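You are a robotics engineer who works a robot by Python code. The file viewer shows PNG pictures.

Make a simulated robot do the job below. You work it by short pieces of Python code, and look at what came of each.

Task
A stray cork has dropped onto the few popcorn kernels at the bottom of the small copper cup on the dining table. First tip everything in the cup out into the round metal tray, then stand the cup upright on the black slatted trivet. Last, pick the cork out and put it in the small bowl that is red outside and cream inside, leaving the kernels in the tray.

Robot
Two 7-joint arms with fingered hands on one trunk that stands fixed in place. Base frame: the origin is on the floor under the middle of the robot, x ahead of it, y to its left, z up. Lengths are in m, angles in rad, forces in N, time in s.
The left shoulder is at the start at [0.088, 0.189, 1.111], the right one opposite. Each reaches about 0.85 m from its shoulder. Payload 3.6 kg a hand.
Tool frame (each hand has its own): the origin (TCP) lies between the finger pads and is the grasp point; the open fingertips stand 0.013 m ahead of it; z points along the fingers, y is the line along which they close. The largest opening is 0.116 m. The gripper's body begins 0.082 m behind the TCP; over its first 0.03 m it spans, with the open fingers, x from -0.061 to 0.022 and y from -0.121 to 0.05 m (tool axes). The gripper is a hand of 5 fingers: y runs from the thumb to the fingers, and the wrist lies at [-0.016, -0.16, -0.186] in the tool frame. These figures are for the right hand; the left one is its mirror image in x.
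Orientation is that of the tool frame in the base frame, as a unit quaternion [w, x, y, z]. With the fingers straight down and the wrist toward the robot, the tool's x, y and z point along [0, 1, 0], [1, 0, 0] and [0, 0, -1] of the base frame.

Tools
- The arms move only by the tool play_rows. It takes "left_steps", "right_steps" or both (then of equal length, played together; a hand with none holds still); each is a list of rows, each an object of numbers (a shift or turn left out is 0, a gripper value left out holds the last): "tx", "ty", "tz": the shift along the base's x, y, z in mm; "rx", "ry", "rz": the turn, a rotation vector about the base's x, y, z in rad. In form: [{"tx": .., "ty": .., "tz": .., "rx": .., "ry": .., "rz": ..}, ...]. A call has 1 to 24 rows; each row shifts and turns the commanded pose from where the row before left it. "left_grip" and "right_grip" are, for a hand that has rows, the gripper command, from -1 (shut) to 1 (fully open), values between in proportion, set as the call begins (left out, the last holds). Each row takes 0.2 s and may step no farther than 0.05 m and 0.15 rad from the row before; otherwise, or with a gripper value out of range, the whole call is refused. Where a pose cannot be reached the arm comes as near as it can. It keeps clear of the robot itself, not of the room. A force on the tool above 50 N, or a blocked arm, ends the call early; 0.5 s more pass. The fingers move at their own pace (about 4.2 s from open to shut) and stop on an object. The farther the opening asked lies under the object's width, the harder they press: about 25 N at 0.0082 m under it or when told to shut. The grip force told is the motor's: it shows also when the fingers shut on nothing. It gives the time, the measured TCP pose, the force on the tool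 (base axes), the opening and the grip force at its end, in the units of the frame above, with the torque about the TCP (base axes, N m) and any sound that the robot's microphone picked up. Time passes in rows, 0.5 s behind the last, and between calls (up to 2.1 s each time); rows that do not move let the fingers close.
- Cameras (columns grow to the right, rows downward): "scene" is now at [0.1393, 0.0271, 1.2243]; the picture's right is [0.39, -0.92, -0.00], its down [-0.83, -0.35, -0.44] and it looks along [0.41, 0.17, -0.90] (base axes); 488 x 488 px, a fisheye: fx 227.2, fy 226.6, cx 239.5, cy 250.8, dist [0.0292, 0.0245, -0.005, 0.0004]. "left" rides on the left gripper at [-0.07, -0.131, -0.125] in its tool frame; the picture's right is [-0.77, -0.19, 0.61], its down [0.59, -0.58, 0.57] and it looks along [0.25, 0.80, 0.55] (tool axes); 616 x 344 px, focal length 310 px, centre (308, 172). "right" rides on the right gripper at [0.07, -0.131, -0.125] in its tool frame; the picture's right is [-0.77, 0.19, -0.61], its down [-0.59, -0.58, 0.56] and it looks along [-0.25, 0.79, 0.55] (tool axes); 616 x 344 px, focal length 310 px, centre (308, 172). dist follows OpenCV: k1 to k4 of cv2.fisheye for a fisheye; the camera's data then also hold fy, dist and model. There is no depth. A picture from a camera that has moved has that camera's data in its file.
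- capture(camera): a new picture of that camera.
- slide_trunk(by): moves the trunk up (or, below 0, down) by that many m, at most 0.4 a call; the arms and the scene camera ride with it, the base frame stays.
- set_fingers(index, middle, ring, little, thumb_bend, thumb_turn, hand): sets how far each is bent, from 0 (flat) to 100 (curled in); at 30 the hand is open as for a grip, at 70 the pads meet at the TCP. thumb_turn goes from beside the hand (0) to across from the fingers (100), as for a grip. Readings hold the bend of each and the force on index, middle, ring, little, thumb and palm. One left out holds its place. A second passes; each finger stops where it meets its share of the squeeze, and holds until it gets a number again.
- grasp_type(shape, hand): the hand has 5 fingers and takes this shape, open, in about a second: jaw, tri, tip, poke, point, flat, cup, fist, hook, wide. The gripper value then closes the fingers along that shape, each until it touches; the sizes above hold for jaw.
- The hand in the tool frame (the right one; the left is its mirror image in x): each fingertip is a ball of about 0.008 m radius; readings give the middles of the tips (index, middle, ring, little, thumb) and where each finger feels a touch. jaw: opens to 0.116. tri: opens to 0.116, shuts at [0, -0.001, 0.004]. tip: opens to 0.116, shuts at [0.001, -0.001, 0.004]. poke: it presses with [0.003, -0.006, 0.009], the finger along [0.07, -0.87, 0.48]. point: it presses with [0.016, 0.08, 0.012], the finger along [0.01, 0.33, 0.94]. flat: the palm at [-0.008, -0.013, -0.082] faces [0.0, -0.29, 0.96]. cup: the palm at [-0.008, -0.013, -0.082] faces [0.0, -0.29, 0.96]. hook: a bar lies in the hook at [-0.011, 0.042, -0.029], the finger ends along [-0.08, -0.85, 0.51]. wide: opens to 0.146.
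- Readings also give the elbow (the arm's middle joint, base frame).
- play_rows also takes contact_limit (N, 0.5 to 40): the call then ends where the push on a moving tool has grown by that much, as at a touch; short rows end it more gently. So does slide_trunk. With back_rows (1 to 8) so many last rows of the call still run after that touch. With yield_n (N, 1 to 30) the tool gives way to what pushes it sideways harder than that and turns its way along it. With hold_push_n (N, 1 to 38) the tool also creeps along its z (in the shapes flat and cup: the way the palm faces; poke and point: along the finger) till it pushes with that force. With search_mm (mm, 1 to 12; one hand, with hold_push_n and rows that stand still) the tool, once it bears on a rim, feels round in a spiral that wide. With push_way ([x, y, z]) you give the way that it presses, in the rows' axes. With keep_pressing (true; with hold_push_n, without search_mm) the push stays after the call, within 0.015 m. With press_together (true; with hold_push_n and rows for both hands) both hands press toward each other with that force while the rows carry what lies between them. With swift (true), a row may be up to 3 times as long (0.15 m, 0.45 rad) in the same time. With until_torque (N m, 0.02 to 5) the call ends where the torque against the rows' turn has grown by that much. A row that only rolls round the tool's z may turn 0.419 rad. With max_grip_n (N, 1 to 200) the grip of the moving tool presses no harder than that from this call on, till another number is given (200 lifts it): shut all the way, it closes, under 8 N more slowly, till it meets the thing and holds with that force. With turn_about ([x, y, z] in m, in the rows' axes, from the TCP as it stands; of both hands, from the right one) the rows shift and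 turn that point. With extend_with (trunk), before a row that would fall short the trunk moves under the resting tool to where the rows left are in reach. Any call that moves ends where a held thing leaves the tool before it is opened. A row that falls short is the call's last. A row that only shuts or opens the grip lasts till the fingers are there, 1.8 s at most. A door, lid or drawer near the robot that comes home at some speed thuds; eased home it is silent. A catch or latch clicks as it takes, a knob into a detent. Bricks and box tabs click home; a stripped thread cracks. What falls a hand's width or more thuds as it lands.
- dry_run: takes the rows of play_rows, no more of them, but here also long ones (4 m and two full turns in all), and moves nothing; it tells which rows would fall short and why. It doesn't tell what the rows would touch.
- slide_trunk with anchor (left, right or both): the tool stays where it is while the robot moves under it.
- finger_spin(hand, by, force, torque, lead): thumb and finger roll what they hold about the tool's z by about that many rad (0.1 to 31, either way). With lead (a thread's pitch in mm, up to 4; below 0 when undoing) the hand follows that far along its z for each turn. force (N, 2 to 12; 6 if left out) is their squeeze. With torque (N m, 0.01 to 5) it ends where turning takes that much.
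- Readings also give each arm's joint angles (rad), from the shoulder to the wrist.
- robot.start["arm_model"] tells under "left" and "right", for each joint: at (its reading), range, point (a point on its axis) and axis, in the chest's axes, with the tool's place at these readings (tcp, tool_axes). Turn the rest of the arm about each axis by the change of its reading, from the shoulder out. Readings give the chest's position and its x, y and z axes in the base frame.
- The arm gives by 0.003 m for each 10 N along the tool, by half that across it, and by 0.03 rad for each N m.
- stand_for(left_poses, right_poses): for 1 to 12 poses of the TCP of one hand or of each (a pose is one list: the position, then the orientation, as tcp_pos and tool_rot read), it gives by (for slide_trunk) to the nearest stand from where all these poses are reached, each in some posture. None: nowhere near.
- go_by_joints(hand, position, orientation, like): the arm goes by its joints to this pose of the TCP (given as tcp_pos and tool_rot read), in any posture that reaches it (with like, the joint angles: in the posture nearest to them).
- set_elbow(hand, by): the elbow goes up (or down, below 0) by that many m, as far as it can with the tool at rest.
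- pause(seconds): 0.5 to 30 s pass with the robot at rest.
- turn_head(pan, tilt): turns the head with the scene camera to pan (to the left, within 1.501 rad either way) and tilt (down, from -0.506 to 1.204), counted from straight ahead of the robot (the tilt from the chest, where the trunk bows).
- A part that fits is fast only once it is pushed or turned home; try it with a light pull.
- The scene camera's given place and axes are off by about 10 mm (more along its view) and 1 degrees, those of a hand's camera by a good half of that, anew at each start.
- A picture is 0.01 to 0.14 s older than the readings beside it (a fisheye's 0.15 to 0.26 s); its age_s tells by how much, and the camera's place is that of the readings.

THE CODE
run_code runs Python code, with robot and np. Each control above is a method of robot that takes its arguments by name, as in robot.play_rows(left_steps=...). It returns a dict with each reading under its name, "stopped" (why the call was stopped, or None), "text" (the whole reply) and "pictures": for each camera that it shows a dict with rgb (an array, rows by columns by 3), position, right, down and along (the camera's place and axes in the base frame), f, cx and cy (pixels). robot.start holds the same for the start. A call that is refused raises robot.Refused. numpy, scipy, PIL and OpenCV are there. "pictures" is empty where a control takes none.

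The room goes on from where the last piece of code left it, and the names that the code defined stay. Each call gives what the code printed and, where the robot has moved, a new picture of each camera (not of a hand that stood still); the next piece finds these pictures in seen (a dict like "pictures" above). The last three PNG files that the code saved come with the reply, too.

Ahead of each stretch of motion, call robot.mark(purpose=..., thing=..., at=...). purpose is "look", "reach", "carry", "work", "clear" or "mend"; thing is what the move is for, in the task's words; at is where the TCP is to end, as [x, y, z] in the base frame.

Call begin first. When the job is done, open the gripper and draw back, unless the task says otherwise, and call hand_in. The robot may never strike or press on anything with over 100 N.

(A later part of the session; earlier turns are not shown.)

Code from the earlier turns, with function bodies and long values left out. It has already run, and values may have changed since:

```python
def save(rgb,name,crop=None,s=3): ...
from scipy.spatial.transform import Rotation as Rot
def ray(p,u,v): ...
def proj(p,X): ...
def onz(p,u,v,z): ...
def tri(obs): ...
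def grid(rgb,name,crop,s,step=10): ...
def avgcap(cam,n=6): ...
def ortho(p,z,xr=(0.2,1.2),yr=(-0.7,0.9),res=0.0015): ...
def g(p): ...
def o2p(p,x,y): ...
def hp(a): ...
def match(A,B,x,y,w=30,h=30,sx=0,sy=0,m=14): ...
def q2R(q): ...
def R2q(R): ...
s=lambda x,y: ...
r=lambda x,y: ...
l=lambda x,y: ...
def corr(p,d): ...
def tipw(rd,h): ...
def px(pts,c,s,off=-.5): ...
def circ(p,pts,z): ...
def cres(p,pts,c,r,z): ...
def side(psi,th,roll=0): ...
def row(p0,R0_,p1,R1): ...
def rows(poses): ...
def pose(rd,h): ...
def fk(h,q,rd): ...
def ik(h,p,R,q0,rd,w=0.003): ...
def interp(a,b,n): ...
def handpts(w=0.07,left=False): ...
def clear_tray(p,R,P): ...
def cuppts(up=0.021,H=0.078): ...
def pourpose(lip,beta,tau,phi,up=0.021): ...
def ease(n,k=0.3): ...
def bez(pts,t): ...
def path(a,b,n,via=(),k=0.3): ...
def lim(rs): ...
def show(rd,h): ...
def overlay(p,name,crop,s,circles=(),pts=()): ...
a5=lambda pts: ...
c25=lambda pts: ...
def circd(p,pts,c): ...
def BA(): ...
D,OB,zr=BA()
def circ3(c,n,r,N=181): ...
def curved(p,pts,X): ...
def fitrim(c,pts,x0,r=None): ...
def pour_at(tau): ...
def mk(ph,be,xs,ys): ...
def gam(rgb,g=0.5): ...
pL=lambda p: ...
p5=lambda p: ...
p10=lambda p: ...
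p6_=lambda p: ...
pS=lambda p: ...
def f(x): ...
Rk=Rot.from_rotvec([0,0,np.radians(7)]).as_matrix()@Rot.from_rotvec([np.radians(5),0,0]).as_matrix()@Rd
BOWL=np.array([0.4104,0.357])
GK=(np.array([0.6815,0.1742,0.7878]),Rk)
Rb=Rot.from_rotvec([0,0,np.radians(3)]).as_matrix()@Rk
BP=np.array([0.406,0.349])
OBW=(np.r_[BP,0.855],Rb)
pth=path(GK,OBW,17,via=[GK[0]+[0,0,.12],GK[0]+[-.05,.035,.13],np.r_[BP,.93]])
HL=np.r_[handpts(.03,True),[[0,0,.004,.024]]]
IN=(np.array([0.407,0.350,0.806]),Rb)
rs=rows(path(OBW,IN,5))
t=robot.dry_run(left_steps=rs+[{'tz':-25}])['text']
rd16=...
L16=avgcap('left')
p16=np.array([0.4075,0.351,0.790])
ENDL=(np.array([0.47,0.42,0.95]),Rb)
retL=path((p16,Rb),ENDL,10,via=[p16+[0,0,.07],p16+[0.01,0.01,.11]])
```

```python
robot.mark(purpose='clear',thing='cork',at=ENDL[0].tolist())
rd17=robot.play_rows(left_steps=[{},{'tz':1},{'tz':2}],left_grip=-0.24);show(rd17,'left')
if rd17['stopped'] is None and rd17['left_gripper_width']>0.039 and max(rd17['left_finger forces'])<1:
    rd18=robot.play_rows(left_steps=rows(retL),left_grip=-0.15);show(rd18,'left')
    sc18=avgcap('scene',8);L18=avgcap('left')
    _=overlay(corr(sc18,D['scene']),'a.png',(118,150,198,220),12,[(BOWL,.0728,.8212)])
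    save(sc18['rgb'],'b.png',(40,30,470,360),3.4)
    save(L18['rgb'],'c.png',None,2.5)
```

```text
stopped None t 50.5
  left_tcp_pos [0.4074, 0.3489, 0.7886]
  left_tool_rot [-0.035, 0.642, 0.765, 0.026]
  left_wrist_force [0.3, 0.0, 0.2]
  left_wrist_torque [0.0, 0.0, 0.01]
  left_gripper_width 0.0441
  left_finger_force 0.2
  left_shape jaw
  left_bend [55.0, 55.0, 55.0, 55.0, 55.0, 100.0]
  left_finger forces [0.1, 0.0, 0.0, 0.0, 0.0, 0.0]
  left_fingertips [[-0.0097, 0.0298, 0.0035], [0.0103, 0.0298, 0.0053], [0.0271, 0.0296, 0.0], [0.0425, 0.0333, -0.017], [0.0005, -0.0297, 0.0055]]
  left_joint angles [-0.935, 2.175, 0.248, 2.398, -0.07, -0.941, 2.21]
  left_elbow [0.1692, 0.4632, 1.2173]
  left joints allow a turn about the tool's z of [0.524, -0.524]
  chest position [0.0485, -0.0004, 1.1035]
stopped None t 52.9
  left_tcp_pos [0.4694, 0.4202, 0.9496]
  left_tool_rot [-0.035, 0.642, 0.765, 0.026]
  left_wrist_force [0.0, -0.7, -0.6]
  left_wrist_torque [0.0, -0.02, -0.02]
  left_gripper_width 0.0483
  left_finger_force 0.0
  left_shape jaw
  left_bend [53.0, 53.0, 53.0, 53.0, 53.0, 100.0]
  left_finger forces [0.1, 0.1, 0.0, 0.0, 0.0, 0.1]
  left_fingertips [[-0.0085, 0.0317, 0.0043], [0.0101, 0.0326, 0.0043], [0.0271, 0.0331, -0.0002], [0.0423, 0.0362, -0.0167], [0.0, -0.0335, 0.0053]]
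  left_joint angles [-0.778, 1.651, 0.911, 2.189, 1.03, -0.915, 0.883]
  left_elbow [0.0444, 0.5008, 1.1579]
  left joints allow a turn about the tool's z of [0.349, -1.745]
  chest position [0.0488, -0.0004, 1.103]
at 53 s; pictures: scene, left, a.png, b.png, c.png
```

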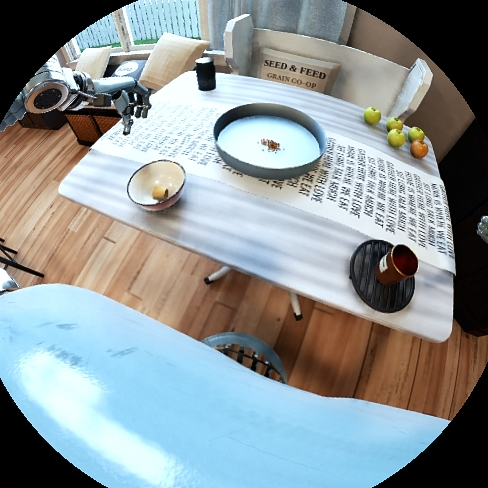

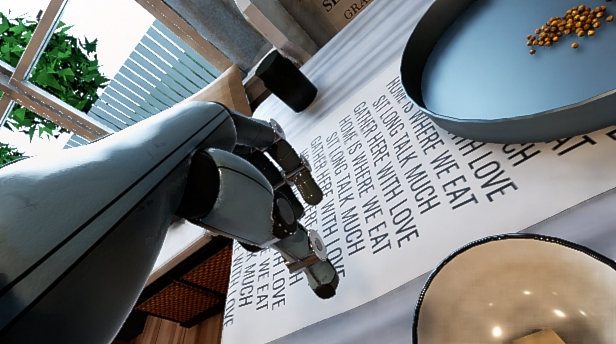

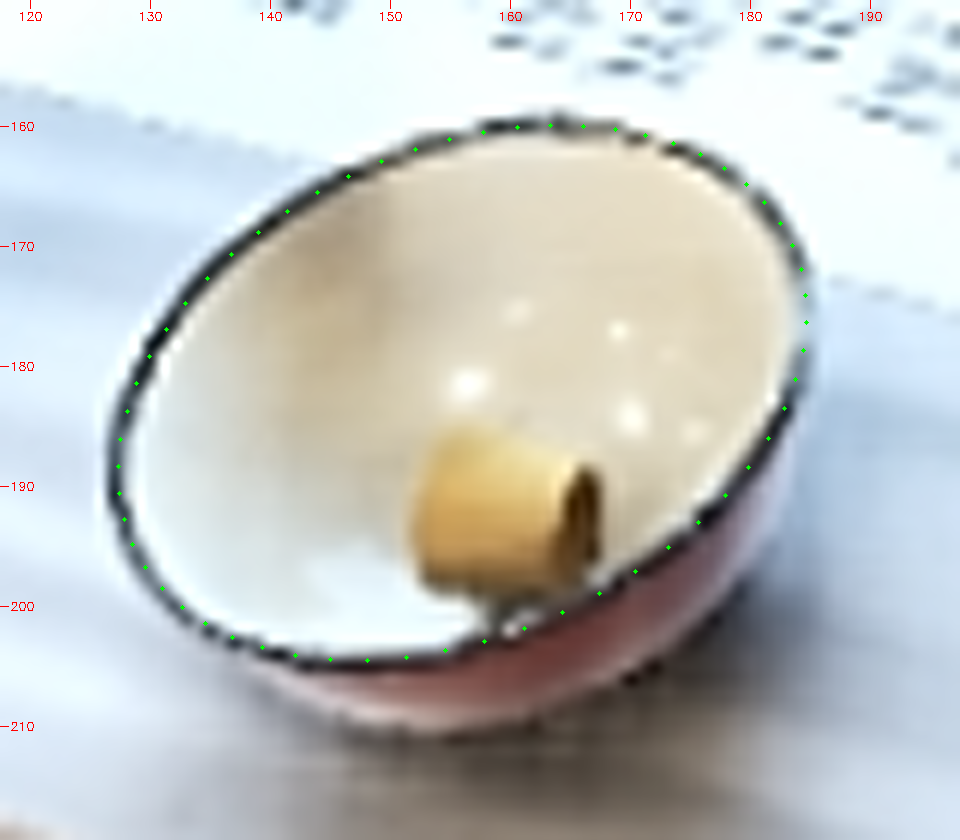

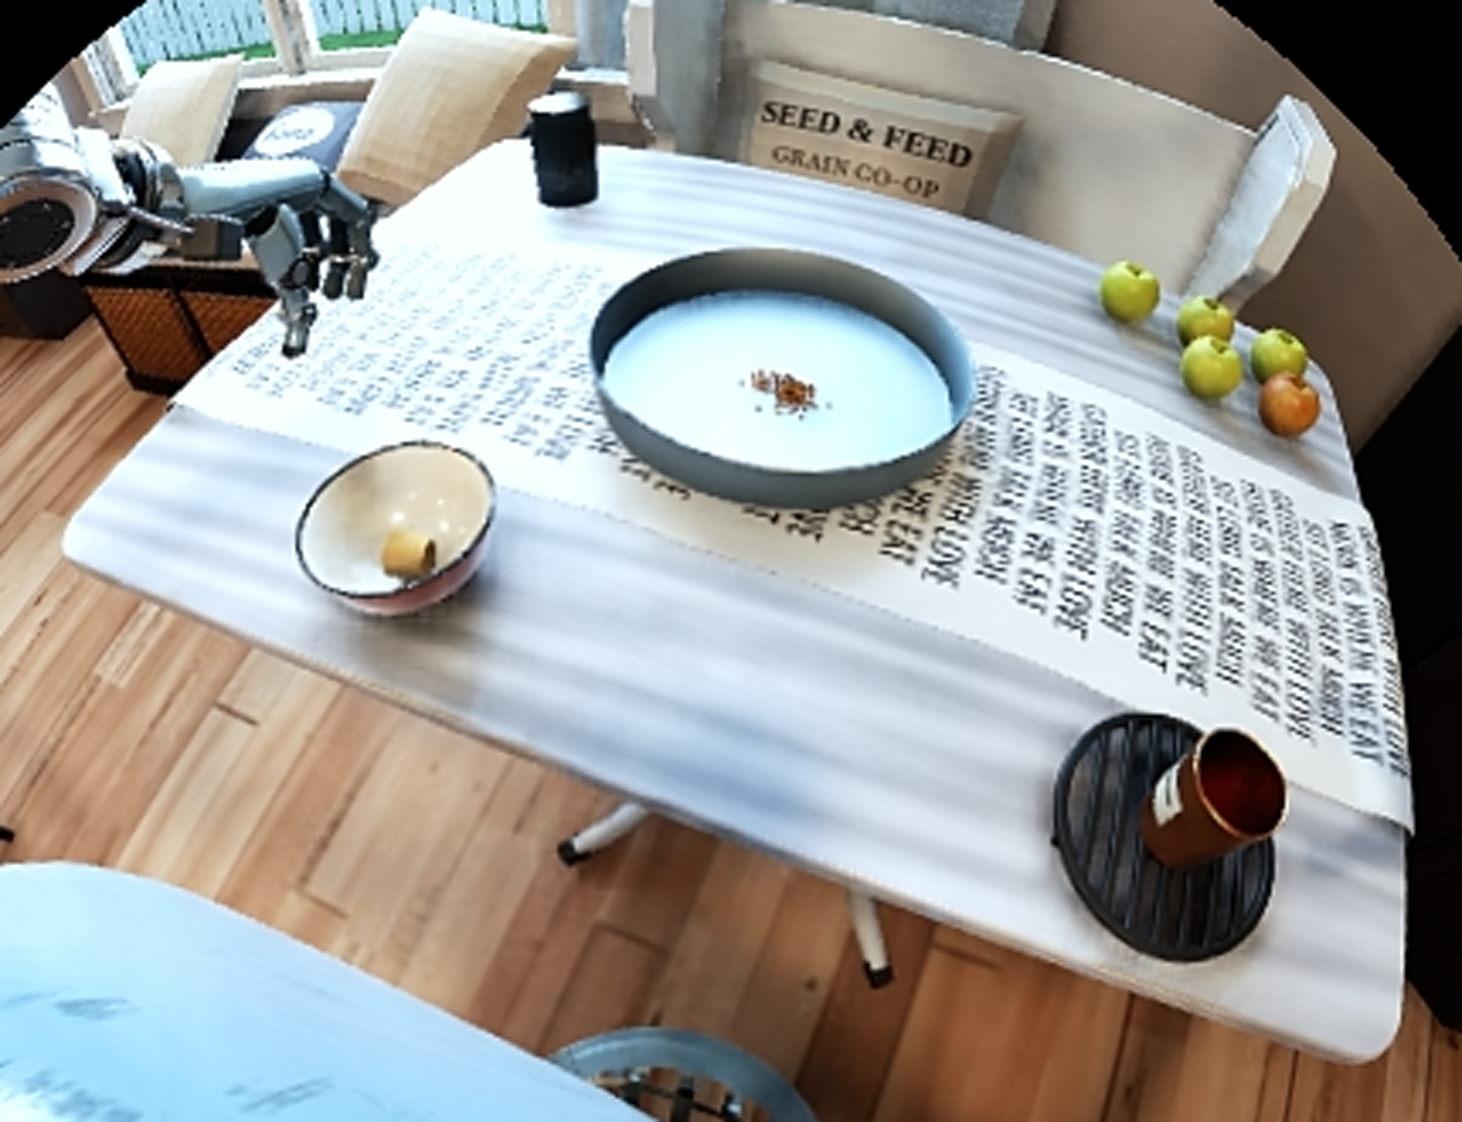

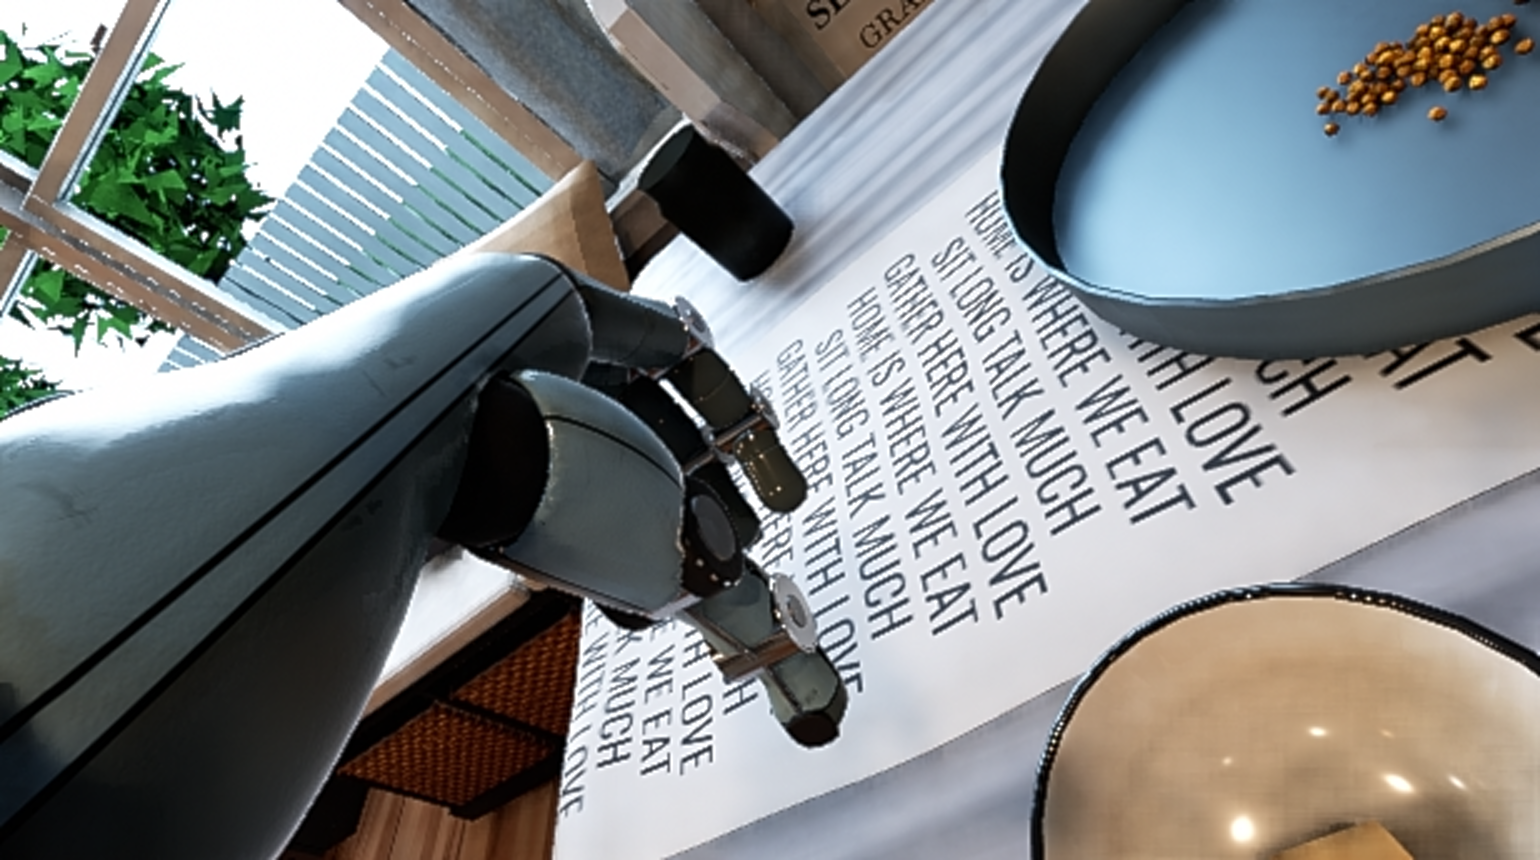

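Request:
hand_in()

```text
Handed in.
```

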